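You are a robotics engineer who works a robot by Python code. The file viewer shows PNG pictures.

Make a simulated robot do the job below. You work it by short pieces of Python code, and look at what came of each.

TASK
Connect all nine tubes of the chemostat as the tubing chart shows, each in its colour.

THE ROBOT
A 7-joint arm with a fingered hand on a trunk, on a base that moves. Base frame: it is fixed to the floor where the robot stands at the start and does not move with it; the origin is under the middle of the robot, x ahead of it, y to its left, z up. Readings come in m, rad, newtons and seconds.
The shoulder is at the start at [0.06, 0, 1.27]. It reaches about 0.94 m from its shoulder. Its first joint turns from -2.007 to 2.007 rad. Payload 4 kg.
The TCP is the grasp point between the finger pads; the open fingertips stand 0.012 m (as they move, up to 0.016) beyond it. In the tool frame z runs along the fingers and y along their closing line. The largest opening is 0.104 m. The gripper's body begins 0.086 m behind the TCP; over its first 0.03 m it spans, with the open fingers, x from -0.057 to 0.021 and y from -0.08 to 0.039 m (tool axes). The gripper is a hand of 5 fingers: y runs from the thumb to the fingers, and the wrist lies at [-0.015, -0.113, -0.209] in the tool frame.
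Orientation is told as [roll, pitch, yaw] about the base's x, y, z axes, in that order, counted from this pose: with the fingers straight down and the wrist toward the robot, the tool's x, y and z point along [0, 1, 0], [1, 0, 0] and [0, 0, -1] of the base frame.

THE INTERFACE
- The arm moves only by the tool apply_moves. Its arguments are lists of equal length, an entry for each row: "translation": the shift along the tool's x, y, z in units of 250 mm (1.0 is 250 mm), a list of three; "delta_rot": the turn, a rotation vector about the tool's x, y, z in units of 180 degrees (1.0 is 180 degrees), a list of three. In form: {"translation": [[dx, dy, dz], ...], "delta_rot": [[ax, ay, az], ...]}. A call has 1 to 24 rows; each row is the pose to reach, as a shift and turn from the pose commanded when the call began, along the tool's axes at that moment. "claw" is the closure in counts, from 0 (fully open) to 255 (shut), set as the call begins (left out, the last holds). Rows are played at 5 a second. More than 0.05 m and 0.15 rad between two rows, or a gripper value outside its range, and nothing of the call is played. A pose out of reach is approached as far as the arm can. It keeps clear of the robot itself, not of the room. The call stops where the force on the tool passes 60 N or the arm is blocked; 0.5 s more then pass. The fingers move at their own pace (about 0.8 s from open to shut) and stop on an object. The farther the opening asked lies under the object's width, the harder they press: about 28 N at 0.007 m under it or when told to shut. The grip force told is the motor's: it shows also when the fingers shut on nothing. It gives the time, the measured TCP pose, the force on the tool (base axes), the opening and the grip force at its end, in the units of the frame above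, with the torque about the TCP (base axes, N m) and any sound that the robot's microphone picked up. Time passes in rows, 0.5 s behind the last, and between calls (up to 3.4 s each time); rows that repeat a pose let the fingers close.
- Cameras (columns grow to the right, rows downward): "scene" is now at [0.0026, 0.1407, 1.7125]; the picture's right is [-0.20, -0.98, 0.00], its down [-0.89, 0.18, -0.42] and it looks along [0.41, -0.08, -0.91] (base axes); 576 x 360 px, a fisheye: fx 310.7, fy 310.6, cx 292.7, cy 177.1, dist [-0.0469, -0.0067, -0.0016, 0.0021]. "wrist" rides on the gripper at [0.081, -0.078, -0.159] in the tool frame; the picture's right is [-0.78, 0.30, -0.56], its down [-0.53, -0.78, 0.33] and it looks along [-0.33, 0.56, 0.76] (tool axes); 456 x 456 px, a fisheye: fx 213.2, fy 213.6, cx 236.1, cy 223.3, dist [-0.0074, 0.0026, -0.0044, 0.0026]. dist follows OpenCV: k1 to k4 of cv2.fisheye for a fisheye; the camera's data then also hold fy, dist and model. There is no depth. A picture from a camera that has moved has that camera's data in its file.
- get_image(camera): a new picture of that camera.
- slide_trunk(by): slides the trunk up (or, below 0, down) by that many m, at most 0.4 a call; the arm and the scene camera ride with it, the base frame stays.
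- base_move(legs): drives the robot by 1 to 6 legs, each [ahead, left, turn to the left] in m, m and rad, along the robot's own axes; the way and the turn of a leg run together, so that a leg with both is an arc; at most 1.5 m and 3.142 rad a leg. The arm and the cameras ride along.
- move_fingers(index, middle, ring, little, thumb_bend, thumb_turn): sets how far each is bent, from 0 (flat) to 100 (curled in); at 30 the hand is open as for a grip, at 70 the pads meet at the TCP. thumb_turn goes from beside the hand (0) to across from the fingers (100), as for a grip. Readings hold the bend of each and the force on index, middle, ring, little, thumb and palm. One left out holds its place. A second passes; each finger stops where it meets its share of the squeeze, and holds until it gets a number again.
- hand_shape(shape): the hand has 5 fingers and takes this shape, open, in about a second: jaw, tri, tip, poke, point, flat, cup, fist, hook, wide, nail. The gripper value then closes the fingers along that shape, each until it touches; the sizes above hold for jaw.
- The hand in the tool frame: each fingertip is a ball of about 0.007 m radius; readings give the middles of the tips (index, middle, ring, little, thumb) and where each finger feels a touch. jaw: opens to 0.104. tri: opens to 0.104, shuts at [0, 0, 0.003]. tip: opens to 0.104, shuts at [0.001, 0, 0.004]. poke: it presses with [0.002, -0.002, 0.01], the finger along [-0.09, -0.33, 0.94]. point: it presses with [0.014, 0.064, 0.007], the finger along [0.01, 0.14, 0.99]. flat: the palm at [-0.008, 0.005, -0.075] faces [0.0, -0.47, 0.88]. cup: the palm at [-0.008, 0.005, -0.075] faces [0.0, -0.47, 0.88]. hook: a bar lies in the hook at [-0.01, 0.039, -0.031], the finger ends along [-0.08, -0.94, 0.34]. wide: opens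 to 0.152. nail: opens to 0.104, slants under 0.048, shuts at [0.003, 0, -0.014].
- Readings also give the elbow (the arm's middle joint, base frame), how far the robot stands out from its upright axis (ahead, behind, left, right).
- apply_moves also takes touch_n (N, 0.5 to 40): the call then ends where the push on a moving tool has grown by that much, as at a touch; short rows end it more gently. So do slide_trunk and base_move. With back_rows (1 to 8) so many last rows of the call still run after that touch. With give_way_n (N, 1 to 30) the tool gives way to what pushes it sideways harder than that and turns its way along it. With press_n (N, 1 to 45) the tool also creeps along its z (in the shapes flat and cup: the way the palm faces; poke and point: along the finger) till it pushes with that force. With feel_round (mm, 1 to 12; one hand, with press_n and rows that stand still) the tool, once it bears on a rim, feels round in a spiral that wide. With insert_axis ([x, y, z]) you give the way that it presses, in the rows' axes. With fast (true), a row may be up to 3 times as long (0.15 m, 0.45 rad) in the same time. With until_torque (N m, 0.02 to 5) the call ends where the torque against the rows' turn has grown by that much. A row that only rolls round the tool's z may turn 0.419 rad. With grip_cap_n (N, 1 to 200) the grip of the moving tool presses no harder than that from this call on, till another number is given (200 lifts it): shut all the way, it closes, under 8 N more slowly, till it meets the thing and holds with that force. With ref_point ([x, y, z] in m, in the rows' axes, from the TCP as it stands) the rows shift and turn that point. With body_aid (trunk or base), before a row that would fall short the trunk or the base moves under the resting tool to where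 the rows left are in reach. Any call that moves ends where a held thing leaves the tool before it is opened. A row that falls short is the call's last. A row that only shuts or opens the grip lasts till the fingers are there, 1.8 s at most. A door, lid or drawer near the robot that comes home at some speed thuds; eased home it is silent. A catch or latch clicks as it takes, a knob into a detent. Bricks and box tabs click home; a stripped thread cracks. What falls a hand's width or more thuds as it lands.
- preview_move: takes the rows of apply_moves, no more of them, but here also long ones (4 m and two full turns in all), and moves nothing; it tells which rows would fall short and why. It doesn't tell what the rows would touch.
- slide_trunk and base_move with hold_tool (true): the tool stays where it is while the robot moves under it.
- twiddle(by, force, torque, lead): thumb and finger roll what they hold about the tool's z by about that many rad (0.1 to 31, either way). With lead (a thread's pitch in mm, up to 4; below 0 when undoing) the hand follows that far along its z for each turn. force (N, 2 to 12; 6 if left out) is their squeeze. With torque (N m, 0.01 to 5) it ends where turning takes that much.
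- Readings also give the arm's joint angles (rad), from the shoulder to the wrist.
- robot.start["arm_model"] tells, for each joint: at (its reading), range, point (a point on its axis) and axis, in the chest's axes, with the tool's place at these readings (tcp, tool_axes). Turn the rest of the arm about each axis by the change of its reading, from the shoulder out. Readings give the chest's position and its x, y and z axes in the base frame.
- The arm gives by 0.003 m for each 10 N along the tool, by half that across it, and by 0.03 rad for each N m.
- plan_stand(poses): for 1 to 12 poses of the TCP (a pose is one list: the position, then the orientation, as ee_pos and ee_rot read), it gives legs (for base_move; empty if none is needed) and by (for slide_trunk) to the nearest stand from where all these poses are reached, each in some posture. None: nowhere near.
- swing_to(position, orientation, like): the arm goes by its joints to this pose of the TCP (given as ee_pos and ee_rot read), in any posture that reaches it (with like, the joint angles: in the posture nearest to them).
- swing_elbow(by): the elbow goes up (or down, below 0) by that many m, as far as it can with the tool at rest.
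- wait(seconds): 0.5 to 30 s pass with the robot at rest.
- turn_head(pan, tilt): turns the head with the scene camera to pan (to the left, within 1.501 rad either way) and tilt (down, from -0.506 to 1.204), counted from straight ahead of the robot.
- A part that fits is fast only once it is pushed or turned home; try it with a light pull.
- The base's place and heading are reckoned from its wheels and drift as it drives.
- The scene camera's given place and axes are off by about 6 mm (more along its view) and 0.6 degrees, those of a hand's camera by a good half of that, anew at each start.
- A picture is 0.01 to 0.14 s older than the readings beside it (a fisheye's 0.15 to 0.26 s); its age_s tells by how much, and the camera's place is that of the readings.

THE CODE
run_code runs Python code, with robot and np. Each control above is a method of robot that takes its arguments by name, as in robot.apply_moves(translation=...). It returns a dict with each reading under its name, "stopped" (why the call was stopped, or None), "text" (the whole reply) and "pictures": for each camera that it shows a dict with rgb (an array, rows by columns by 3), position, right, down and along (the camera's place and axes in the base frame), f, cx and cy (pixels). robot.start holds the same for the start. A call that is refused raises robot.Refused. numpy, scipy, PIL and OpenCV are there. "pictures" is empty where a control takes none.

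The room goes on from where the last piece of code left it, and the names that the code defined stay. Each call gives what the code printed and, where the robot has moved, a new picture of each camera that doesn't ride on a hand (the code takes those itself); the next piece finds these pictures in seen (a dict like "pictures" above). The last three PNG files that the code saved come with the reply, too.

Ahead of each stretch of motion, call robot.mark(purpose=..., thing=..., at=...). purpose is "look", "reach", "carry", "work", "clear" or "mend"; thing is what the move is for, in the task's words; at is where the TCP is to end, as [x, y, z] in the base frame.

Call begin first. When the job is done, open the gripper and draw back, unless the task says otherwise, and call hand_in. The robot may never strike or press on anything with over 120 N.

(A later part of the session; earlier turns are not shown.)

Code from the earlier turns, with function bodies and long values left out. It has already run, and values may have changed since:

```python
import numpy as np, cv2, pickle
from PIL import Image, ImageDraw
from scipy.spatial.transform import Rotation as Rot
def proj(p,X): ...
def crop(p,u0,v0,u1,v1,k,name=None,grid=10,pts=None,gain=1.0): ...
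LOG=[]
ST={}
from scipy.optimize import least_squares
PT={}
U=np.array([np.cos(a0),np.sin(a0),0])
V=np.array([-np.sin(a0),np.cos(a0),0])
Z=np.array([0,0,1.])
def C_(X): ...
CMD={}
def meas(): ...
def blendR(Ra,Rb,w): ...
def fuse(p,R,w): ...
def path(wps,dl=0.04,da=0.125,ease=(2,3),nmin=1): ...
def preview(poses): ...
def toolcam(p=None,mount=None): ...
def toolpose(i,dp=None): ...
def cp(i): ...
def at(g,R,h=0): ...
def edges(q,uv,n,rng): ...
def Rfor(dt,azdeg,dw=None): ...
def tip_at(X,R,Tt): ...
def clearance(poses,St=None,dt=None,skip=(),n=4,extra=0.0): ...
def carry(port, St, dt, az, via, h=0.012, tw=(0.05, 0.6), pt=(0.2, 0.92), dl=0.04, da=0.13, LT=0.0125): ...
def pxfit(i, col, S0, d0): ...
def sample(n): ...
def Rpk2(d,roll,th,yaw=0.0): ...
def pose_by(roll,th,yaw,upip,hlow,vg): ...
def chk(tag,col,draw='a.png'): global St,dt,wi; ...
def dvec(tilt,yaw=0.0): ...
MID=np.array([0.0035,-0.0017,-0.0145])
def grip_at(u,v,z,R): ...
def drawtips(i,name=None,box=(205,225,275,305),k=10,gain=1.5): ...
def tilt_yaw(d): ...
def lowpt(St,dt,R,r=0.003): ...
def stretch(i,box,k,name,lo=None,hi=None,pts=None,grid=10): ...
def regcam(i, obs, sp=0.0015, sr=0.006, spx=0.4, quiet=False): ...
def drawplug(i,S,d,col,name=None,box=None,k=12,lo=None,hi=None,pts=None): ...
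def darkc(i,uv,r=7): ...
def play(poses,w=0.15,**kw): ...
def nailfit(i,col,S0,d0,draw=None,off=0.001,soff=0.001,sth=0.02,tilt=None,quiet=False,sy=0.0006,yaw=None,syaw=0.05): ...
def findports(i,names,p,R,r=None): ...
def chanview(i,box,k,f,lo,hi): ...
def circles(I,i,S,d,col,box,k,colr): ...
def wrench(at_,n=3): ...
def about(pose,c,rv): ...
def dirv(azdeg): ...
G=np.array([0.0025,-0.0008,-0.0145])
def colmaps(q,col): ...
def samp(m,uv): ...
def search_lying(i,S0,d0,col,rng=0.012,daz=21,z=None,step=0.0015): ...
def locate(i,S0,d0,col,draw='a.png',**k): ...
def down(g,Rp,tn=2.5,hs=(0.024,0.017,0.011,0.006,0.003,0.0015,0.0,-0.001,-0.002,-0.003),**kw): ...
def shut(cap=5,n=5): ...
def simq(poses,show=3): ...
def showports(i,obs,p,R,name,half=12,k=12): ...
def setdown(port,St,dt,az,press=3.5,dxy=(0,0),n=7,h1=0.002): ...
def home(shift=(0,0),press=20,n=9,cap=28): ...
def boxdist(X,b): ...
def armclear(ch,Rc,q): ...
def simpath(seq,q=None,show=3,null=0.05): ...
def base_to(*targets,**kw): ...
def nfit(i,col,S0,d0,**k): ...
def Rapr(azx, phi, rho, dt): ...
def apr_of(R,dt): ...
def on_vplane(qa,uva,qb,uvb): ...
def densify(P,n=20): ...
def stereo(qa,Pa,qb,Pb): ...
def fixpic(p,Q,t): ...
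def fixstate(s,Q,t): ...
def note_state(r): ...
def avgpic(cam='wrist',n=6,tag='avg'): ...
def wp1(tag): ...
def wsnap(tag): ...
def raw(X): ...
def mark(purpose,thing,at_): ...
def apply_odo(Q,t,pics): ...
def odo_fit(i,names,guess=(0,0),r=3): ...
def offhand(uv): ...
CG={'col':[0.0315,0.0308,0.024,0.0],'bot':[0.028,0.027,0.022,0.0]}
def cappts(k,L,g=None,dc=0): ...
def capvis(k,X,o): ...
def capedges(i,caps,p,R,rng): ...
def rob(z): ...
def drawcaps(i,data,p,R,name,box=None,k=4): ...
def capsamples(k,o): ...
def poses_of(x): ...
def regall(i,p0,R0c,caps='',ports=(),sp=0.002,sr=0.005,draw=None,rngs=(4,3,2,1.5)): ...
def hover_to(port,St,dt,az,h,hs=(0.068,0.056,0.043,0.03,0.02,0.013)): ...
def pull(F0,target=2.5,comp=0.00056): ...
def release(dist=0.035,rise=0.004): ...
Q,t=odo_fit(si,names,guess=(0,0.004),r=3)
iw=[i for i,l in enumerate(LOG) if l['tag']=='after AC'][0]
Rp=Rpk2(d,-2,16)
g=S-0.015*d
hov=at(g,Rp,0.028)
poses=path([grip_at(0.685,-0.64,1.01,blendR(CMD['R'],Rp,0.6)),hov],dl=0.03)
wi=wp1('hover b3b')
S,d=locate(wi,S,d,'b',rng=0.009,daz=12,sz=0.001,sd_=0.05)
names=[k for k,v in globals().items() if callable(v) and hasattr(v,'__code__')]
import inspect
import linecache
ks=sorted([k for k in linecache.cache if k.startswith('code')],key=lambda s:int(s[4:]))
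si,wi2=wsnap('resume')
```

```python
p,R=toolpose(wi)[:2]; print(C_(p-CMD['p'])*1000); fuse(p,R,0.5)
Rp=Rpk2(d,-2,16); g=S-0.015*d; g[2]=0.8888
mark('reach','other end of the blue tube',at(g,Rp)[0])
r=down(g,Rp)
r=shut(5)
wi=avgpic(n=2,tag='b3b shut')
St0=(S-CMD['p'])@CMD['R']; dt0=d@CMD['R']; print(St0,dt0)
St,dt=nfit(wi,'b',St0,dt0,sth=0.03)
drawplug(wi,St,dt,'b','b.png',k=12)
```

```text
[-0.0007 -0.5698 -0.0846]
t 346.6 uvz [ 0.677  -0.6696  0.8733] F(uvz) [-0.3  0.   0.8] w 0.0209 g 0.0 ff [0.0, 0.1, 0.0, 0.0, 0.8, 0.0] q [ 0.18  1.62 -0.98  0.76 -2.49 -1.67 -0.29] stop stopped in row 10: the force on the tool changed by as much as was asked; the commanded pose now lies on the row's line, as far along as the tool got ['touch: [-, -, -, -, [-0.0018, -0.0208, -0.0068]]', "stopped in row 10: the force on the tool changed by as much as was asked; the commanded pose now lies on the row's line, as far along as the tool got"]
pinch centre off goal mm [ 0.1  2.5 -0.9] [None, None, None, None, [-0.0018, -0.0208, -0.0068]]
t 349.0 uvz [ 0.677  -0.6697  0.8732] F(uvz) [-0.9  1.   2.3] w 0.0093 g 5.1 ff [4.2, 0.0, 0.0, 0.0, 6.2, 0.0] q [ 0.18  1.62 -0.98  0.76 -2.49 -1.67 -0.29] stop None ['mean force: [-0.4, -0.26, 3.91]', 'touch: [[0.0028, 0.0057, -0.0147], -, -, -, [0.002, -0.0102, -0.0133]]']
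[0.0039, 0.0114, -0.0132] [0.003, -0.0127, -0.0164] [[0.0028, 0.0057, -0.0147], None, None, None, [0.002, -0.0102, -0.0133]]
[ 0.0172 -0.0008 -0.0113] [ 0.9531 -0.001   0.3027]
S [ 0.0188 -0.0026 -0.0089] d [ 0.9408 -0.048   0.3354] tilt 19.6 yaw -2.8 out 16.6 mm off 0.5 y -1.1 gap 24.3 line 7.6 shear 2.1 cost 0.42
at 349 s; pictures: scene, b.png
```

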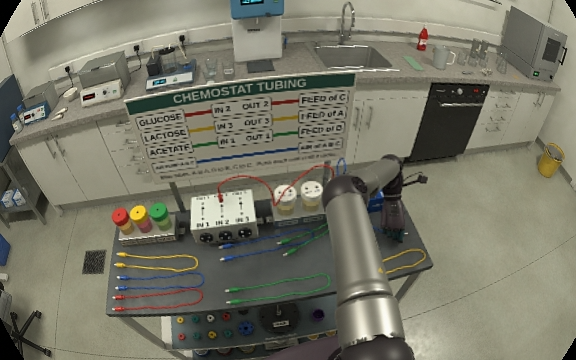

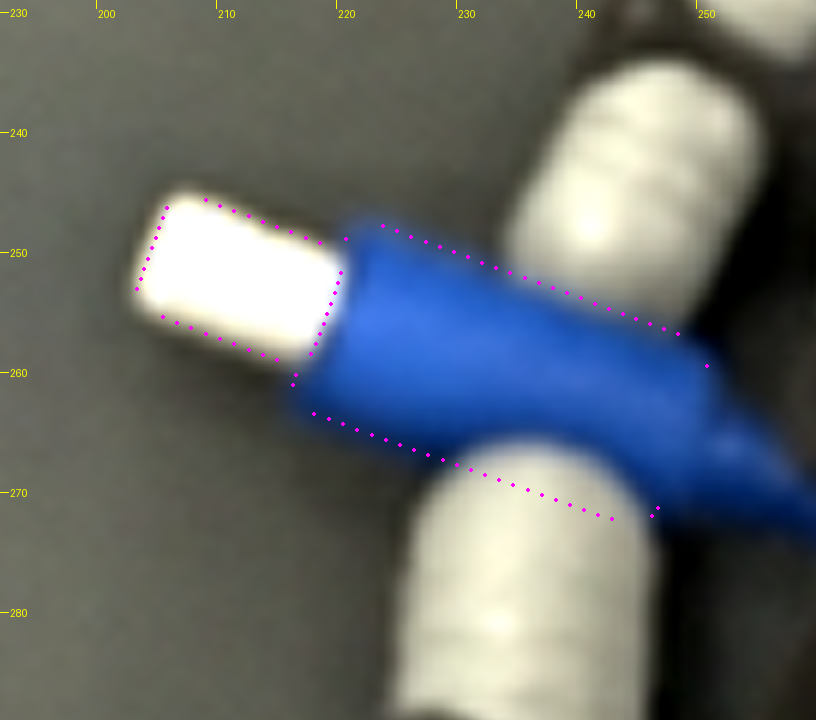

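```python
Rc=np.array(ST['chest axes']).T
print(C_(CMD['p']))
via=[(0.12,0.677,-0.670,0.905),(0.35,0.69,-0.675,0.975),(0.65,0.76,-0.682,1.02)]
poses=carry('PC',St,dt,10,via,h=0.028,tw=(0.1,0.7),pt=(0.15,0.85),dl=0.03,da=0.12)
print(len(poses)); clearance(poses[3:],St,dt,n=5); simq(poses); preview(poses)
for tl in (19,10,5):
    d_=dvec(tl); clearance([tip_at(PT['PC']-0.012*Z,Rfor(d_,10),MID+0.028*d_)],n=4)
```

```text
[ 0.6769 -0.6721  0.872 ]
pitch 86 twist 64
22
clearance: ['air/plugtip row18 27mm', 'table/itip row0 71mm', 'chart/wrist row0 113mm', 'vC/ipip row18 123mm', 'plug AC/ipip row18 131mm']
0 [ 0.17  1.63 -1.03  0.76 -2.46 -1.69 -0.32] e 0.0000 elbow [ 0.6  -0.41  1.21]
3 [ 0.08  1.45 -1.12  1.04 -2.34 -1.6  -0.48] e 0.0000 elbow [ 0.6  -0.37  1.27]
6 [ 0.13  1.29 -1.07  1.23 -2.15 -1.5  -0.67] e 0.0000 elbow [ 0.59 -0.39  1.33]
9 [ 0.26  1.18 -0.95  1.3  -1.97 -1.49 -0.78] e 0.0000 elbow [ 0.57 -0.43  1.37]
12 [ 0.43  1.13 -0.78  1.31 -1.81 -1.53 -0.79] e 0.0000 elbow [ 0.55 -0.48  1.38]
15 [ 0.61  1.15 -0.56  1.25 -1.67 -1.59 -0.72] e 0.0000 elbow [ 0.52 -0.53  1.38]
18 [ 0.78  1.31 -0.31  0.99 -1.61 -1.68 -0.51] e 0.0000 elbow [ 0.5  -0.59  1.32]
21 [ 0.78  1.4  -0.22  0.81 -1.63 -1.61 -0.41] e 0.0000 elbow [ 0.51 -0.59  1.29]
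22 rows; every row is in reach
fingertips at the last pose, as now bent (base frame): [[1.013, -0.315, 1.011], [0.99, -0.346, 1.036], [0.991, -0.349, 1.054], [0.991, -0.352, 1.067], [1.024, -0.337, 1.012]]
clearance: ['air/itip row0 8mm', 'table/cam row0 59mm', 'vrack/ipip row0 121mm', 'vC/ipip row0 122mm']
clearance: ['air/itip row0 8mm', 'table/cam row0 41mm', 'vrack/ipip row0 119mm', 'vC/ipip row0 122mm']
clearance: ['air/idip row0 8mm', 'table/cam row0 34mm', 'vrack/ipip row0 118mm', 'vC/ipip row0 122mm']
at 349 s; pictures: scene
```

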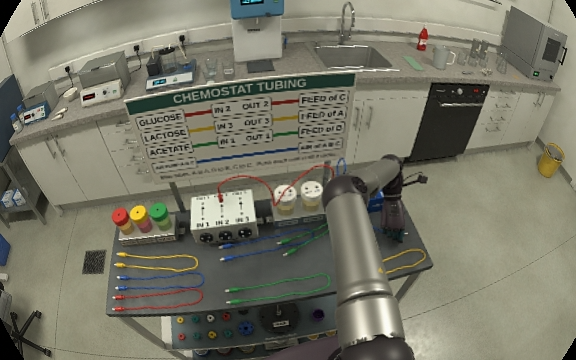

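```python
via=[(0.12,0.677,-0.670,0.905),(0.38,0.69,-0.675,0.975),(0.7,0.77,-0.682,1.025)]
poses=carry('PC',St,dt,10,via,h=0.042,tw=(0.1,0.7),pt=(0.15,0.88),dl=0.03,da=0.12)
mark('carry','blue tube to AIR PUMP C',poses[-1][0]-0.054*Z)
r=play(poses,claw=255,grip_cap_n=13,w=0.5)
wi=avgpic(n=3,tag='PC high')
St,dt=nfit(wi,'b',St,dt,sth=0.05)
drawplug(wi,St,dt,'b','b.png',k=12)
p,R=CMD['p'].copy(),CMD['R'].copy()
obs=findports(wi,['PA','PB','PC'],p,R); print(obs,{k:proj(toolcam(LOG[wi]),(PT[k]-p)@R)[0] for k in obs})
showports(wi,obs,p,R,'a.png')
crop(cp(wi),0,0,456,456,2.2,'w.png',grid=50,gain=1.1)
```

```text
pitch 86 twist 64
t 354.0 uvz [ 0.8403 -0.679   1.0232] F(uvz) [-0.1  0.1 -0.1] w 0.0075 g 5.6 ff [5.9, 0.0, 0.0, 0.0, 5.8, 0.0] q [ 0.72  1.38 -0.37  0.85 -1.5  -1.68 -0.4 ] stop None ['touch: [[0.0031, 0.0049, -0.0133], -, -, -, [0.003, -0.0081, -0.0153]]']
   err mm [-0.8  0.2 -0.7] mrad [ 0.4  5.2 -1.4]
S [ 0.0196 -0.0046 -0.0099] d [ 0.9662 -0.0804  0.2449] tilt 14.2 yaw -4.6 out 16.9 mm off 0.6 y -2.0 gap 23.3 line 4.7 shear 1.7 cost 0.50
{'PA': array([191.0605, 177.2267]), 'PB': array([176.0767, 201.2583]), 'PC': array([157.4893, 232.7864])} {'PA': array([190.8704, 174.7527]), 'PB': array([175.4099, 198.634 ]), 'PC': array([155.907 , 230.9847])}
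at 354 s; pictures: scene, b.png, a.png, w.png
```

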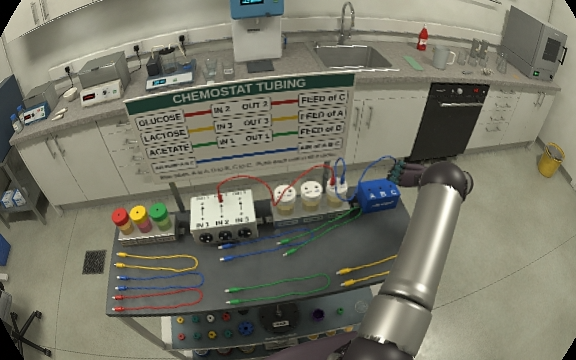

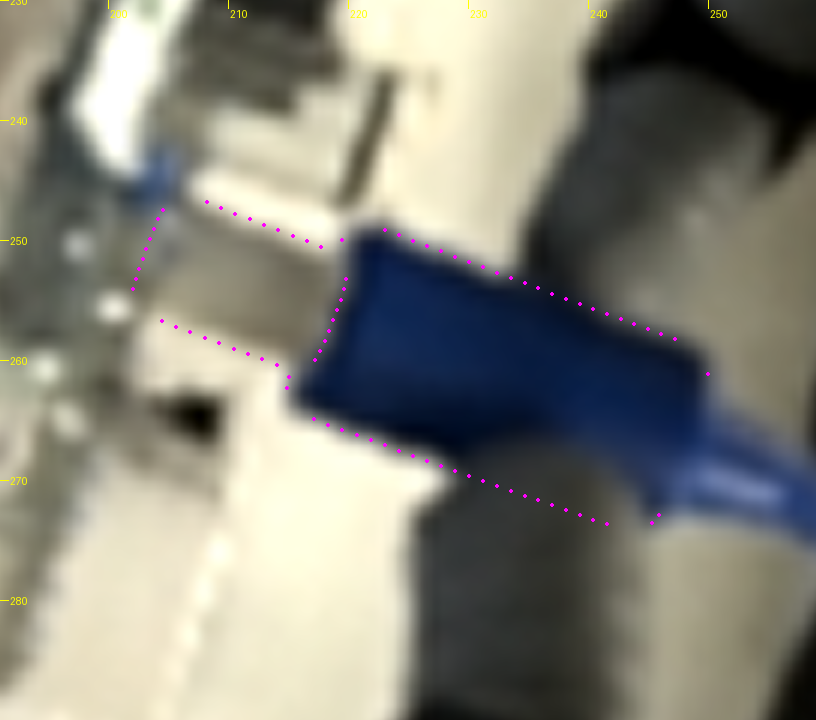

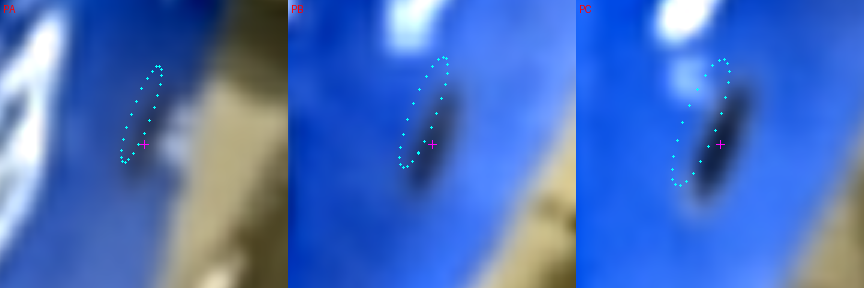

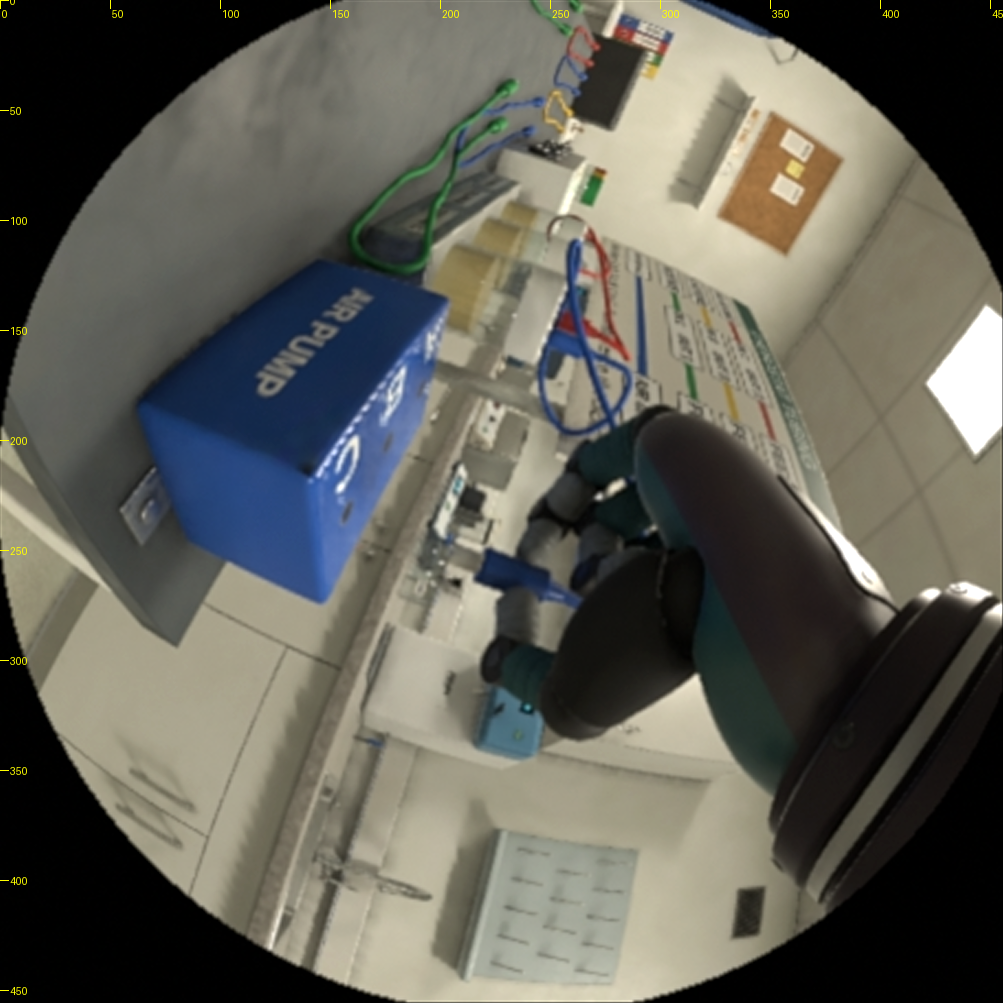

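```python
cands=[]
for i,l in enumerate(LOG):
    if l['cam']!='wrist': continue
    q=cp(i); o=np.array(q['position']); X=np.array([PT[k] for k in('PA','PB','PC')]); uv=proj(q,X); dist=np.linalg.norm(X[1]-o)
    rad=np.linalg.norm(uv-[236,223],axis=1)
    if dist<0.45 and rad.max()<215: cands.append(i); print(i,l['tag'],'%.2f'%dist,'cam',np.round(C_(o),3),np.round(uv[1]),offhand(uv))
def contact(idx,X,half=70,k=2,name='a.png',cols=5):
    w=2*half*k; I=Image.new('RGB',(w*cols,w*((len(idx)+cols-1)//cols)))
    for j,i in enumerate(idx):
        m=proj(cp(i),X)[0]; J=crop(cp(i),m[0]-half,m[1]-half,m[0]+half,m[1]+half,k,grid=0,gain=1.2); ImageDraw.Draw(J).text((3,3),str(i),fill=(255,0,0)); I.paste(J,(w*(j%cols),w*(j//cols)))
    I.save(name)
sel=cands[-20:] if len(cands)<=20 else [cands[int(x)] for x in np.linspace(0,len(cands)-1,20)]
contact(sel,PT['PB'])
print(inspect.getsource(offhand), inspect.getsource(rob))
```

```text
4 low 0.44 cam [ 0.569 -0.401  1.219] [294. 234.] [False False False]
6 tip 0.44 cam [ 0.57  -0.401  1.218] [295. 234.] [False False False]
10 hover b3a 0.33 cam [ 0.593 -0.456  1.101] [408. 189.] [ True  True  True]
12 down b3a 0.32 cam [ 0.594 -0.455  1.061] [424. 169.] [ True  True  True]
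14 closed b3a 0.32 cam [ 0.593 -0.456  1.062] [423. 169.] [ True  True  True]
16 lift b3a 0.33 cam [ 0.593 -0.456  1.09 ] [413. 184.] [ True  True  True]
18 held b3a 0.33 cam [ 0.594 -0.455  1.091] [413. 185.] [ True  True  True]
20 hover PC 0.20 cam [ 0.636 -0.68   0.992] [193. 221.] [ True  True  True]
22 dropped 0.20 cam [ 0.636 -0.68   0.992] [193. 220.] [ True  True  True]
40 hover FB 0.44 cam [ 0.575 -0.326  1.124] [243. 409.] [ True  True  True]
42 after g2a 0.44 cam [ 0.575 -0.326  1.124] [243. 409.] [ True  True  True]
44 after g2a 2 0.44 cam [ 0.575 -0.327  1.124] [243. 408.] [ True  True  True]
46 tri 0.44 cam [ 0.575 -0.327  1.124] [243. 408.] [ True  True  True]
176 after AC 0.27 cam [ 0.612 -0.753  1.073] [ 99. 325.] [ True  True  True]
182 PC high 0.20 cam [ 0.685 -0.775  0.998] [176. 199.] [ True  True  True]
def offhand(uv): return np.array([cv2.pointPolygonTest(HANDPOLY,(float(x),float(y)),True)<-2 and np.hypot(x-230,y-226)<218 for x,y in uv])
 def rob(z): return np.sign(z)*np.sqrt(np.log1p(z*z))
at 354 s; pictures: a.png
```

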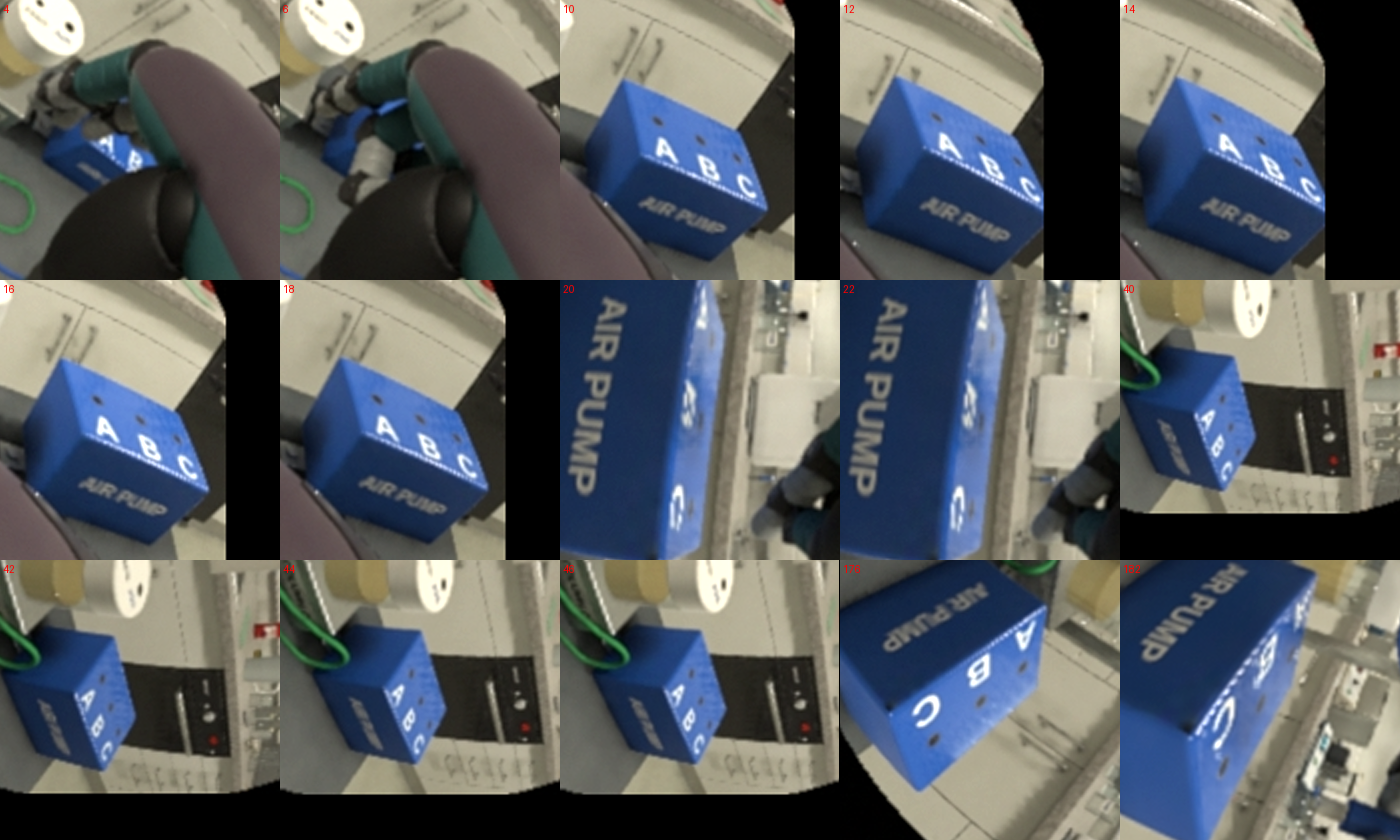

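```python
BX={'air':np.array([0.787,0.867,-0.708,-0.578,0.882,0.9546,0.002])}
def boxsamples(b,o,step=0.004):
    o=C_(o); L=[]
    for ax in range(3):
        a1,a2=[k for k in range(3) if k!=ax]
        for s1 in(0,1):
            for s2 in(0,1):
                if (a1==2 and s1==0) or (a2==2 and s2==0): continue
                v1=(o[a1]-b[2*a1+s1])*(2*s1-1)>0; v2=(o[a2]-b[2*a2+s2])*(2*s2-1)>0
                if v1!=v2:
                    n=int((b[2*ax+1]-b[2*ax]-0.012)/step); L+=[(ax,a1,a2,s1,s2,f) for f in np.linspace(0,1,n)]
    return np.array(L)
def boxpts(b,L,o):
    o=C_(o); X=np.zeros((len(L),3)); r=b[6]; k=np.arange(len(L)); ax,a1,a2,s1,s2=L[:,:5].astype(int).T; b=np.array(b)
    X[k,ax]=b[2*ax]+0.006+L[:,5]*(b[2*ax+1]-b[2*ax]-0.012); X[k,a1]=b[2*a1+s1]-r*(2*s1-1); X[k,a2]=b[2*a2+s2]-r*(2*s2-1)
    e1=o[a1]-X[k,a1]; e2=o[a2]-X[k,a2]; nn=np.hypot(e1,e2); n1,n2=-e2/nn,e1/nn; sg=np.sign(n1*(2*s1-1)+n2*(2*s2-1))
    X[k,a1]+=r*sg*n1; X[k,a2]+=r*sg*n2
    return X[:,0:1]*U+X[:,1:2]*V+X[:,2:3]*Z
def boxedges(i,b,p,R,rng,minst=10):
    tc=toolcam(LOG[i]); o=p+R@np.array(tc['position']); L=boxsamples(b,o); uv=proj(tc,(boxpts(b,L,o)-p)@R); ok=offhand(uv); L,uv=L[ok],uv[ok]
    L2=L.copy(); L2[:,5]+=0.002; t=proj(tc,(boxpts(b,L2,o)-p)@R)-uv; t/=np.linalg.norm(t,axis=1)[:,None]; n=np.c_[-t[:,1],t[:,0]]
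    tt,st=edges(LOG[i],uv,n,rng); m=st>minst
    return L[m],(uv+tt[:,None]*n)[m],n[m],np.clip(st[m]/35,0.25,1),o
def calbox(name,pics,ports,rngs=(4,3,2,1.5),p0s=None):
    b0=BX[name].copy(); base=[toolpose(i)[:2] for i in pics]; tcs=[toolcam(LOG[i]) for i in pics]; x=np.zeros(7+6*len(pics))
    def pose(x,j): y=x[7+6*j:13+6*j]; return base[j][0]+y[:3],Rot.from_rotvec(y[3:]).as_matrix()@base[j][1]
    for rng_ in rngs:
        dat=[boxedges(i,b0+x[:7],*pose(x,j),rng_) for j,i in enumerate(pics)]; obs=[findports(i,ports.get(i,()),*pose(x,j)) for j,i in enumerate(pics)]
        def f(x):
            out=[x[:7]/[.005,.005,.005,.005,1e-4,.001,.002],x[7:]/np.tile([.003]*3+[.006]*3,len(pics))]
            for j in range(len(pics)):
                p,R=pose(x,j); L,e,n,w,o=dat[j]; out.append(rob(((proj(tcs[j],(boxpts(b0+x[:7],L,o)-p)@R)-e)*n).sum(1)*w/0.4))
                if obs[j]: out.append(rob(((proj(tcs[j],(np.array([PT[k] for k in obs[j]])-p)@R)-np.array(list(obs[j].values())))/0.25).ravel()))
            return np.concatenate(out)
        s=least_squares(f,x,x_scale=1e-3); x=s.x
    sd=np.sqrt(np.diag(np.linalg.inv(s.jac.T@s.jac))); print('box',np.round(b0+x[:7],4),'sd',np.round(sd[:7]*1000,2),'cost',2*s.cost/len(s.fun))
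    for j,i in enumerate(pics):
        p,R=pose(x,j); print(i,np.round(C_(x[7+6*j:10+6*j])*1000,1),np.round(C_(x[10+6*j:13+6*j])*1000,1),len(dat[j][0]),{k:np.round(proj(tcs[j],(PT[k]-p)@R)[0]-v,1).tolist() for k,v in obs[j].items()})
    return b0+x[:7],[pose(x,j) for j in range(len(pics))],dat
P3=('PA','PB','PC')
b,ps,dat=calbox('air',[10,12,16,20,40,176,182],{10:P3,12:P3,16:P3,40:P3,176:P3,182:('PB','PC')})
def drawbox(i,b,p,R,dat,name,k=4,box=None):
    L,e,n,w,o=dat; uv=proj(toolcam(LOG[i]),(boxpts(b,L,o)-p)@R); box=(uv[:,0].min()-10,uv[:,1].min()-10,uv[:,0].max()+10,uv[:,1].max()+10) if box is None else box
    I=crop(LOG[i],*box,k,grid=0,gain=1.2); D_=ImageDraw.Draw(I)
    for pts,c in((uv,(255,0,255)),(e,(0,255,0))):
        for x,y in (pts-box[:2])*k: D_.ellipse([x-1.5,y-1.5,x+1.5,y+1.5],fill=c)
    I.save(name)
drawbox(182,b,*ps[-1],dat[-1],'a.png',k=6)
print('vs CMD',C_(ps[-1][0]-CMD['p'])*1000,C_(Rot.from_matrix(ps[-1][1]@CMD['R'].T).as_rotvec())*1000)
regall(wi,CMD['p'],CMD['R'],'',('PB','PC'));
```

```text
box [ 0.7854  0.8672 -0.7063 -0.5805  0.882   0.9542  0.0032] sd [0.37 0.41 0.39 0.35 0.1  0.25 0.75] cost 0.2603381531442074
10 [0.3 0.2 0.3] [ 2.3 -0.2 -1.3] 75 {'PA': [-0.0, 0.0], 'PB': [0.1, 0.0], 'PC': [0.1, -0.0]}
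12 [ 1.  -0.6 -0.6] [-0.9  0.2 -1. ] 51 {'PA': [-0.3, -0.1], 'PB': [-0.1, 0.1], 'PC': [-0.0, -0.0]}
16 [ 0.1 -0.2 -0. ] [0.5 0.3 0.2] 75 {'PA': [-0.1, 0.0], 'PB': [0.1, 0.0], 'PC': [0.0, -0.0]}
20 [-0.8 -0.4  0. ] [0.1 5.5 7.5] 92 {}
40 [-0.8  0.4  1.2] [-3.  -0.5 -1.1] 10 {'PA': [-0.1, 2.4], 'PB': [2.1, -0.2], 'PC': [4.5, 1.0]}
176 [-0.2 -0.6 -0.3] [10.7 -1.4 -0.3] 58 {'PA': [-0.0, 0.2], 'PB': [-0.1, 0.1], 'PC': [-0.1, -0.2]}
182 [-2.3 -1.3 -0.4] [ 2.5  0.1 -1.5] 74 {'PB': [0.4, -0.8], 'PC': [0.0, 0.0]}
vs CMD [-2.4395 -0.8485 -1.2107] [ 3.2609  1.5832 -2.0333]
regall shift [-2.1 -0.3 -1.2] mrad [1.4 0.8 1.1] sd [1.09 1.49 0.47] cost 0.52 n 10 {'PB': [0.3, -0.7], 'PC': [-0.2, 0.1]}
at 354 s; pictures: a.png
```

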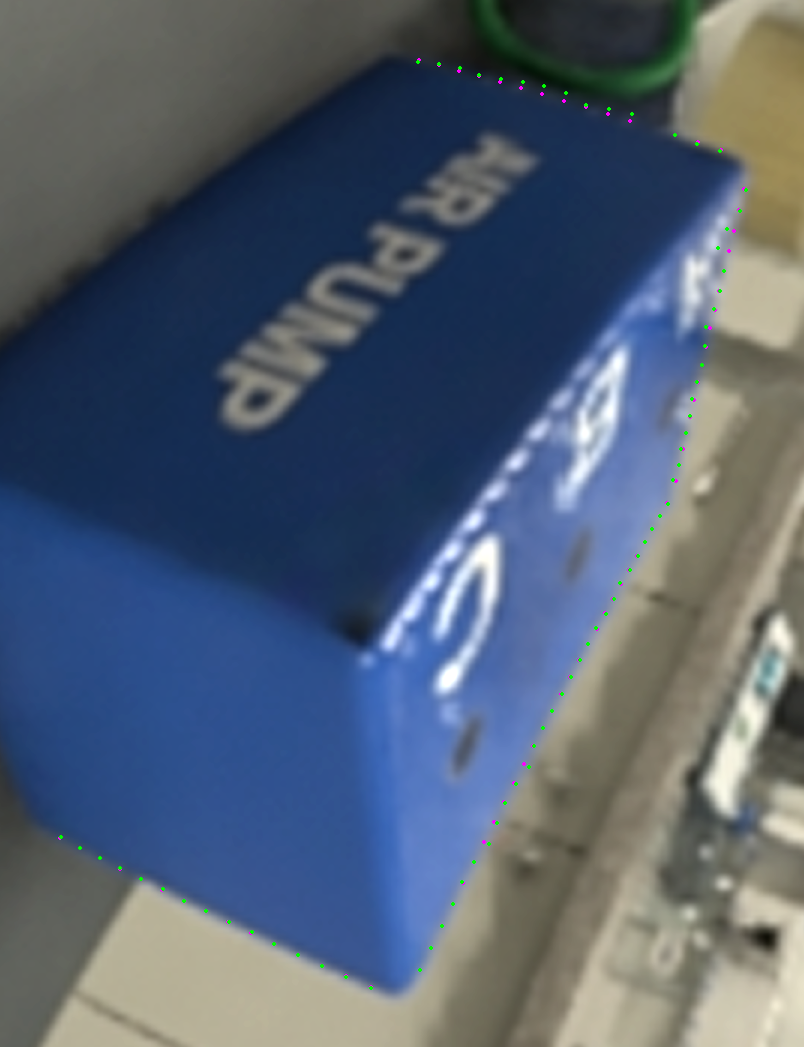

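```python
BX['air']=b.copy()
def regall(i,p0,R0c,caps='',ports=(),boxes=(),sp=0.002,sr=0.005,draw=None,rngs=(4,3,2,1.5)):
    tc=toolcam(LOG[i]); x=np.zeros(6); obs=ports if isinstance(ports,dict) else None
    def pose(x): return p0+x[:3],Rot.from_rotvec(x[3:]).as_matrix()@R0c
    for rng_ in rngs:
        p,R=pose(x); dat=capedges(i,caps,p,R,rng_); ob=obs if obs is not None else findports(i,ports,p,R); bd={k:boxedges(i,BX[k],p,R,rng_) for k in boxes}
        def f(x):
            p,R=pose(x); out=[rob(((proj(tc,(cappts(k,L)-p)@R)-e)*n).sum(1)*w/0.35) for k,L,e,n,w in dat]
            out+=[rob(((proj(tc,(boxpts(BX[k],L,o)-p)@R)-e)*n).sum(1)*w/0.4) for k,(L,e,n,w,o) in bd.items()]
            if ob: out.append(rob(((proj(tc,(np.array([PT[k] for k in ob])-p)@R)-np.array(list(ob.values())))/0.25).ravel()))
            return np.concatenate(out+[x[:3]/sp,x[3:]/sr])
        s=least_squares(f,x,x_scale=1e-3); x=s.x
    p,R=pose(x); sd=np.sqrt(np.diag(np.linalg.inv(s.jac.T@s.jac)))
    print('regall shift',np.round(C_(x[:3])*1000,1),'mrad',np.round(C_(x[3:])*1000,1),'sd',np.round(sd[:3]*1000,2),'cost %.2f n %d'%(2*s.cost/len(s.fun),len(s.fun)),{k:np.round(proj(tc,(PT[k]-p)@R)[0]-v,1).tolist() for k,v in ob.items()})
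    if draw and dat: drawcaps(i,dat,p,R,draw)
    elif draw and bd: k=list(bd)[0]; drawbox(i,BX[k],p,R,bd[k],draw,k=4)
    return p,R
p,R=regall(wi,CMD['p'],CMD['R'],'',('PB','PC'),['air'])
CMD['p']=p.copy(); CMD['R']=blendR(CMD['R'],R,0.7)
St,dt=nfit(wi,'b',St,dt,sth=0.05)
poses=hover_to('PC',St,dt,10,0.008); Tt=St+0.012*dt
mark('work','blue tube into AIR PUMP C',poses[-1][0]-0.02*Z)
r=play(poses,w=0)
wi=avgpic(n=3,tag='PC near')
p,R=regall(wi,CMD['p'],CMD['R'],'',(),['air'],draw='a.png')
for tl in (16,12,8):
    S_,d_=nfit(wi,'b',MID+0.0169*dvec(tl,-4.6),dvec(tl,-4.6),sth=0.05); print('   tip-port',C_(p+R@(S_+0.012*d_)-PT['PC'])*1000,C_(R@d_))
St,dt=nfit(wi,'b',St,dt,sth=0.03); Tt=St+0.012*dt; print('tip-port',C_(p+R@Tt-PT['PC'])*1000,C_(R@dt))
drawplug(wi,St,dt,'b','b.png',k=12)
```

```text
regall shift [-2.4 -0.8 -1.2] mrad [ 3.2  1.1 -1.4] sd [0.39 0.35 0.14] cost 0.29 n 84 {'PB': [0.4, -0.8], 'PC': [0.0, 0.0]}
S [ 0.0197 -0.0047 -0.0102] d [ 0.9696 -0.087   0.2288] tilt 13.3 yaw -5.0 out 17.0 mm off 0.6 y -2.0 gap 23.3 line 4.7 shear 1.7 cost 0.41
t 355.6 uvz [ 0.8437 -0.6773  0.9923] F(uvz) [-1.   0.5  0.5] w 0.0075 g 6.1 ff [6.1, 0.0, 0.0, 0.1, 6.1, 0.0] q [ 0.76  1.49 -0.31  0.78 -1.44 -1.7  -0.48] stop None ['touch: [[0.0027, 0.0046, -0.0137], -, -, -, [0.0031, -0.0085, -0.0151]]']
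   err mm [3.1 0.7 0.5] mrad [-3.9  2.4  0.2]
regall shift [ 1.3 -0.3  0.6] mrad [6.6 2.2 0.3] sd [0.37 0.34 0.11] cost 0.70 n 76 {}
S [ 0.019  -0.0039 -0.0089] d [ 0.953  -0.0486  0.299 ] tilt 17.4 yaw -2.8 out 16.5 mm off 0.8 y -1.9 gap 23.3 line 4.7 shear 1.7 cost 0.49
   tip-port [3.3044 1.3708 9.0914] [ 0.0631  0.0555 -0.9965]
S [ 0.0191 -0.0039 -0.009 ] d [ 0.9558 -0.0506  0.2898] tilt 16.9 yaw -2.9 out 16.5 mm off 0.8 y -1.9 gap 23.3 line 4.7 shear 1.7 cost 0.52
   tip-port [3.0801 1.2864 9.0632] [ 0.054   0.0521 -0.9972]
S [ 0.0191 -0.004  -0.0091] d [ 0.9586 -0.057   0.2789] tilt 16.2 yaw -3.3 out 16.6 mm off 0.9 y -1.8 gap 23.3 line 4.7 shear 1.7 cost 0.63
   tip-port [2.8399 1.1092 9.0084] [ 0.0438  0.0441 -0.9981]
S [ 0.0192 -0.004  -0.0092] d [ 0.9598 -0.0515  0.2758] tilt 16.0 yaw -3.0 out 16.6 mm off 0.9 y -1.9 gap 23.3 line 4.7 shear 1.7 cost 0.55
tip-port [2.716  1.1793 9.0023] [ 0.0398  0.049  -0.998 ]
at 356 s; pictures: scene, a.png, b.png
```

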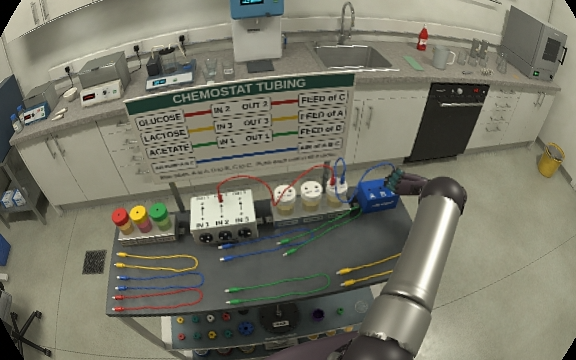

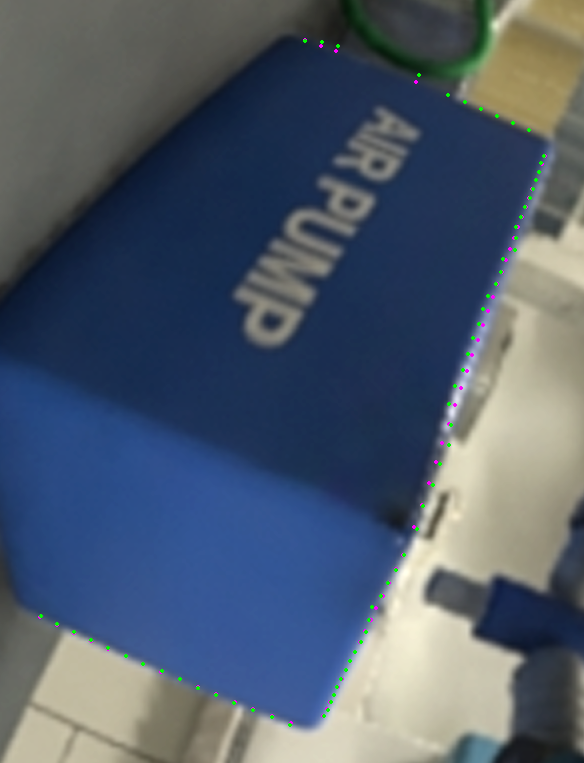

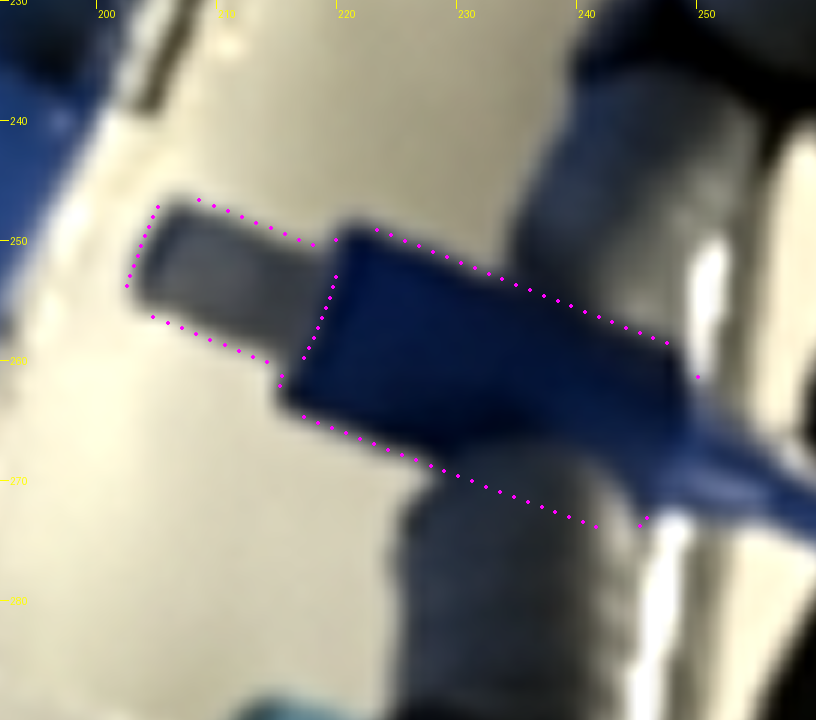

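```python
fuse(p,CMD['R'],0.6)
St,dt=nfit(wi,'b',St,dt,tilt=15,sth=0.012,off=0.0005)
r=setdown('PC',St,dt,10)
wi=avgpic(n=2,tag='PC set')
p,R=regall(wi,CMD['p']+0.002*Z,CMD['R'],'',(),['air'])
S_,d_=nfit(wi,'b',St,dt,sth=0.015); print('tip-port',C_(p+R@(S_+0.012*d_)-PT['PC'])*1000)
crop(cp(wi),130,150,330,350,5,'w.png',grid=50,gain=1.1)
```

```text
S [ 0.0191 -0.004  -0.0091] d [ 0.9611 -0.0635  0.2689] tilt 15.6 yaw -3.6 out 16.6 mm off 1.1 y -1.7 gap 23.3 line 4.7 shear 1.7 cost 0.52
t 356.4 uvz [ 0.8427 -0.6762  0.9858] F(uvz) [ 0.5 -0.1 -0.2] w 0.0075 g 6.1 ff [6.0, 0.0, 0.0, 0.0, 6.0, 0.0] q [ 0.74  1.49 -0.33  0.78 -1.46 -1.68 -0.47] stop None ['touch: [[0.0027, 0.0044, -0.0145], -, -, -, [0.0029, -0.0081, -0.015]]']
   err mm [2.6 2.  1. ] mrad [ 3.2 -0.5  2.9]
t 357.9 uvz [ 0.8425 -0.6748  0.9837] F(uvz) [ 0.1 -0.2  3.9] w 0.0075 g 12.8 ff [10.7, 0.1, 0.1, 0.0, 10.8, 0.0] q [ 0.74  1.5  -0.33  0.77 -1.46 -1.68 -0.47] stop None ['mean force: [0.01, -0.2, 3.42]', 'touch: [[0.0042, 0.0063, -0.0145], -, -, -, [0.0037, -0.0067, -0.0153]]']
depth by readings 0.1 mm [0.0055, 0.0096, -0.0136] [0.0032, -0.0128, -0.0154] None
regall shift [-0.3  1.1 -0.4] mrad [ 7.2  6.8 -2. ] sd [0.38 0.35 0.11] cost 0.67 n 71 {}
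S [ 0.0186 -0.0041 -0.0099] d [ 0.9577 -0.0797  0.2764] tilt 16.1 yaw -4.6 out 15.1 mm off 0.5 y -1.2 gap 22.6 line 4.6 shear 5.8 cost 0.43
tip-port [-1.0052  0.9464  0.4377]
at 358 s; pictures: scene, w.png
```

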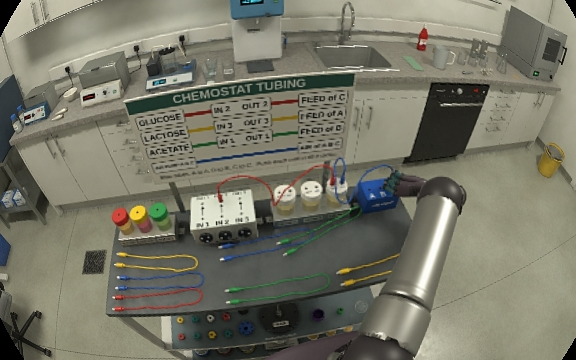

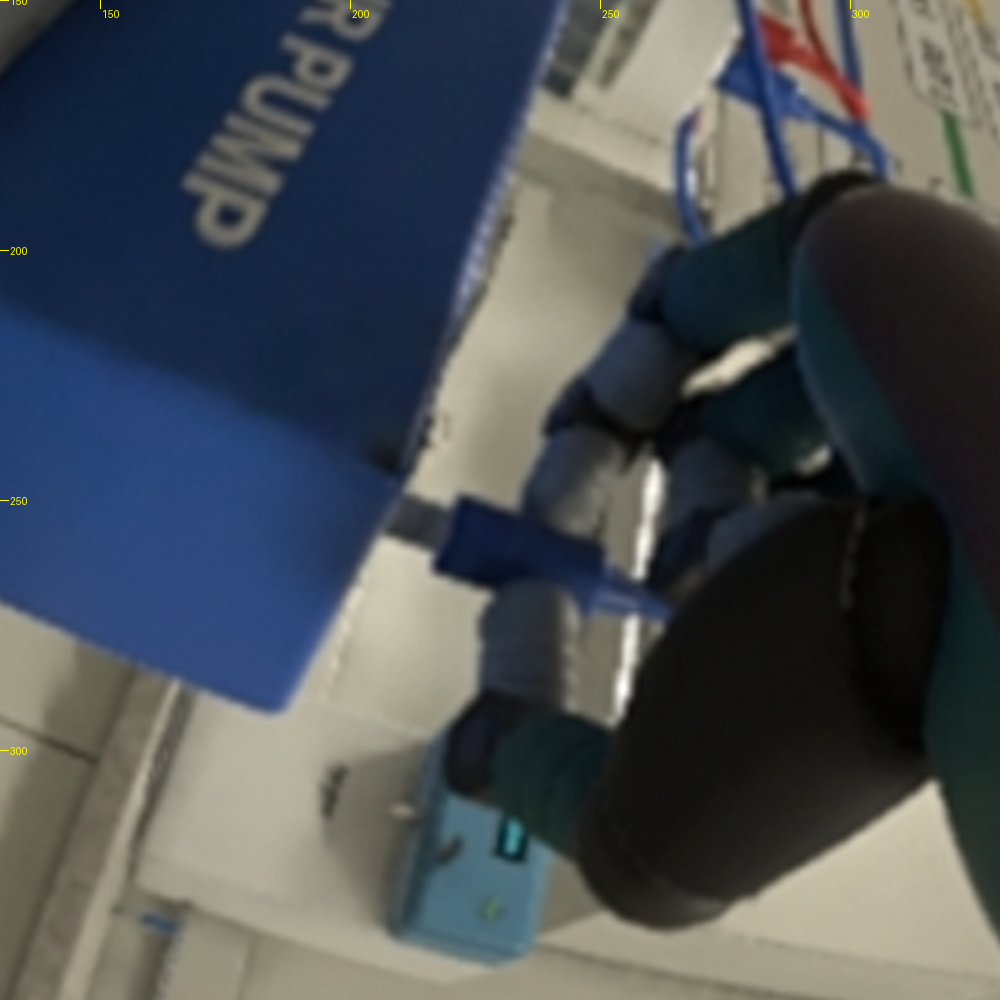

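```python
def nudge(du,dv,press=3.5,n=6,up=0.003):
    z0=meas()[0][2]; p0,R0c=CMD['p'].copy(),CMD['R'].copy(); sh=du*U+dv*V
    r=play([(p0+up*Z+0.3*sh,R0c),(p0+up*Z+sh,R0c),(p0+up*Z+sh,R0c)],w=0)
    zc=CMD['p'][2]; zm=meas()[0][2]
    r=play([(p0+0.0012*Z+sh,R0c)]*n,press_n=press,insert_axis=((-Z)@CMD['R']).tolist())
    CMD['p'][2]=zc-(zm-meas()[0][2])-0.00055*max(r['mean force'][2],0)
    print('sank %.1f mm'%((z0-meas()[0][2])*1000),r['fingertips'][0],r['fingertips'][4],r.get('heard')); return r
r=nudge(0.0011,-0.0012)
wi=avgpic(n=2,tag='PC set2')
p,R=regall(wi,CMD['p']+0.002*Z,CMD['R'],'',(),['air'])
S_,d_=nfit(wi,'b',S_,d_,sth=0.015); print('tip-port',C_(p+R@(S_+0.012*d_)-PT['PC'])*1000)
crop(cp(wi),130,150,330,350,5,'w.png',grid=50,gain=1.1)
```

```text
t 358.7 uvz [ 0.8439 -0.676   0.9845] F(uvz) [-0.3 -0.8 -0.2] w 0.0077 g 6.5 ff [6.7, 0.1, 0.0, 0.0, 6.8, 0.0] q [ 0.75  1.5  -0.33  0.77 -1.46 -1.68 -0.47] stop None ['touch: [[0.0029, 0.0066, -0.0132], -, -, -, [0.0045, -0.0065, -0.0148]]']
   err mm [2.7 3.4 0.7] mrad [2.1 1.2 1.1]
t 360.4 uvz [ 0.8437 -0.6757  0.9829] F(uvz) [0.3 0.5 4.5] w 0.0077 g 13.4 ff [11.7, 0.0, 0.0, 0.1, 11.6, 0.0] q [ 0.75  1.5  -0.33  0.76 -1.46 -1.68 -0.47] stop None ['mean force: [-0.67, -0.08, 4.16]', 'touch: [[0.0025, 0.0058, -0.0145], -, -, -, [0.0028, -0.0064, -0.0148]]']
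sank 0.8 mm [0.0031, 0.01, -0.014] [0.0034, -0.0122, -0.0142] None
regall shift [-0.3  1.3  0.3] mrad [10.3  0.5 -0. ] sd [0.37 0.35 0.1 ] cost 0.65 n 71 {}
S [ 0.018  -0.0022 -0.0095] d [ 0.9618 -0.005   0.2736] tilt 15.9 yaw -0.3 out 15.4 mm off 0.4 y -1.0 gap 22.2 line 0.5 shear -0.8 cost 0.33
tip-port [0.3687 2.758  0.7505]
at 360 s; pictures: scene, w.png
```

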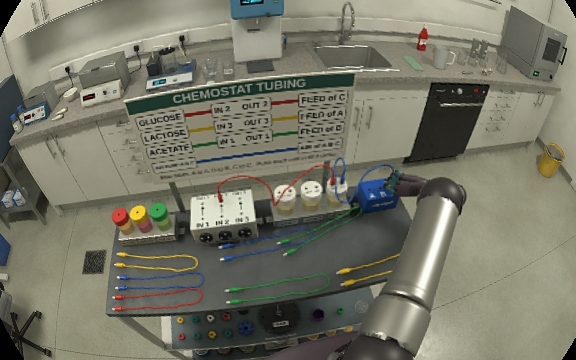

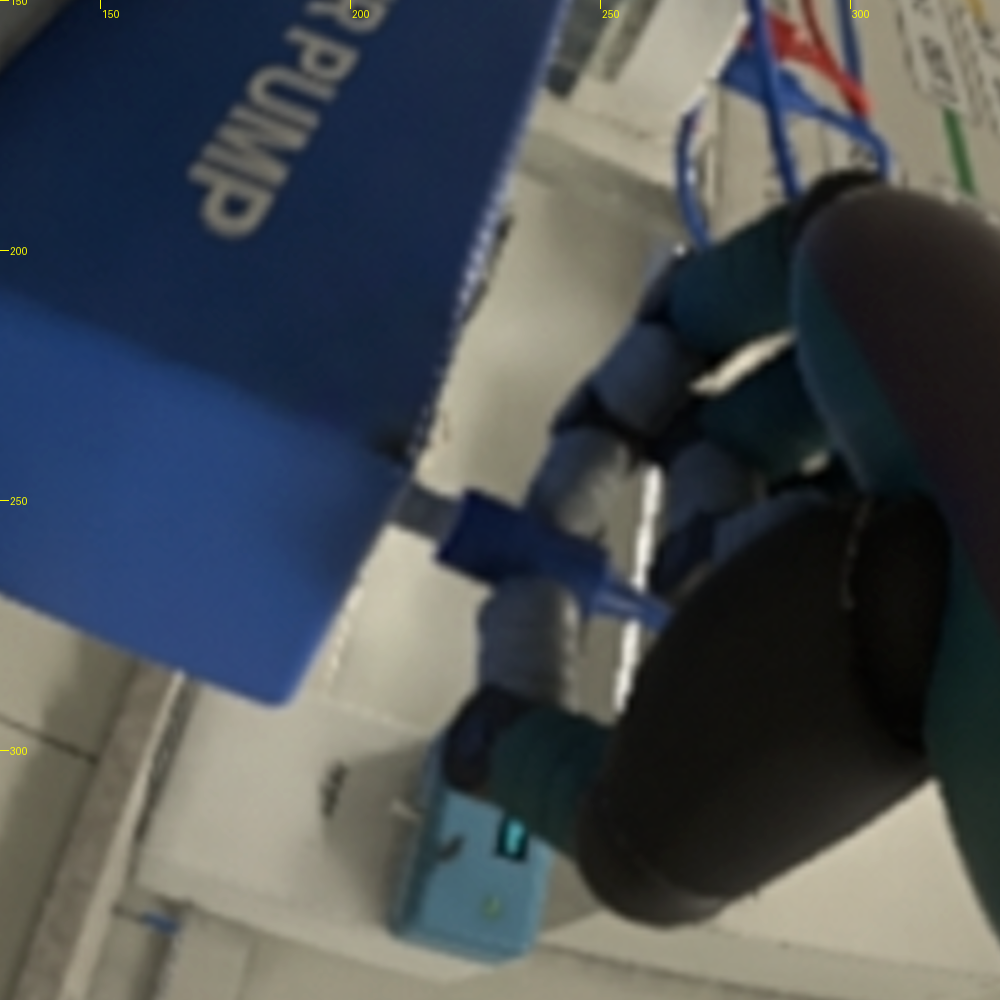

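```python
mark('mend','blue tube into AIR PUMP C',CMD['p']-0.012*Z)
p0,R0c=CMD['p'].copy(),CMD['R'].copy(); sh=-0.0022*V
r=play([(p0+0.003*Z,R0c),(p0+0.005*Z+0.5*sh,R0c),(p0+0.005*Z+sh,R0c)],w=0)
wi=avgpic(n=4,tag='PC lifted')
p,R=regall(wi,CMD['p'],CMD['R'],'',(),['air'],draw='a.png')
for tl in (18,14,10):
    S_,d_=nfit(wi,'b',MID+0.0155*dvec(tl,-1),dvec(tl,-1),sth=0.04); print('   tip-port',C_(p+R@(S_+0.012*d_)-PT['PC'])*1000,C_(R@d_))
drawplug(wi,S_,d_,'b','b.png',k=12)
si=avgpic('scene',8); m=proj(cp(si),PT['PC'])[0]
stretch(si,(m[0]-35,m[1]-25,m[0]+25,m[1]+20),18,'s.png',lo=0,hi=220,pts=proj(cp(si),[PT['PA'],PT['PB'],PT['PC'],p+R@(S_+0.012*d_)]))
```

```text
t 361.3 uvz [ 0.844  -0.6785  0.9875] F(uvz) [-0.   0.4  0.1] w 0.0076 g 5.9 ff [5.9, 0.0, 0.0, 0.1, 5.8, 0.0] q [ 0.75  1.5  -0.33  0.76 -1.46 -1.68 -0.46] stop None ['touch: [[0.0036, 0.0058, -0.0143], -, -, -, [0.004, -0.0068, -0.0151]]']
   err mm [2.8 3.1 2.6] mrad [2.  3.5 3.2]
regall shift [0.4 1.8 1.4] mrad [ 4.3 10.8 -1.9] sd [0.39 0.35 0.11] cost 0.47 n 74 {}
S [ 0.0191 -0.0028 -0.0091] d [ 0.9543 -0.0319  0.2972] tilt 17.3 yaw -1.8 out 16.0 mm off 0.7 y -0.9 gap 22.4 line 4.9 shear 2.8 cost 0.52
   tip-port [1.2822 0.1279 3.7153] [ 0.0131  0.04   -0.9991]
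S [ 0.0193 -0.0029 -0.0094] d [ 0.9588 -0.0407  0.2812] tilt 16.3 yaw -2.3 out 16.1 mm off 0.7 y -0.9 gap 22.4 line 4.9 shear 2.8 cost 0.55
   tip-port [ 0.8177 -0.2111  3.6346] [-0.002   0.0288 -0.9996]
S [ 0.019  -0.0027 -0.009 ] d [ 0.9521 -0.0237  0.305 ] tilt 17.8 yaw -1.4 out 16.0 mm off 0.7 y -0.9 gap 22.4 line 4.9 shear 2.8 cost 0.73
   tip-port [1.4873 0.3247 3.7776] [ 0.0198  0.0493 -0.9986]
at 362 s; pictures: scene, a.png, b.png, s.png
```

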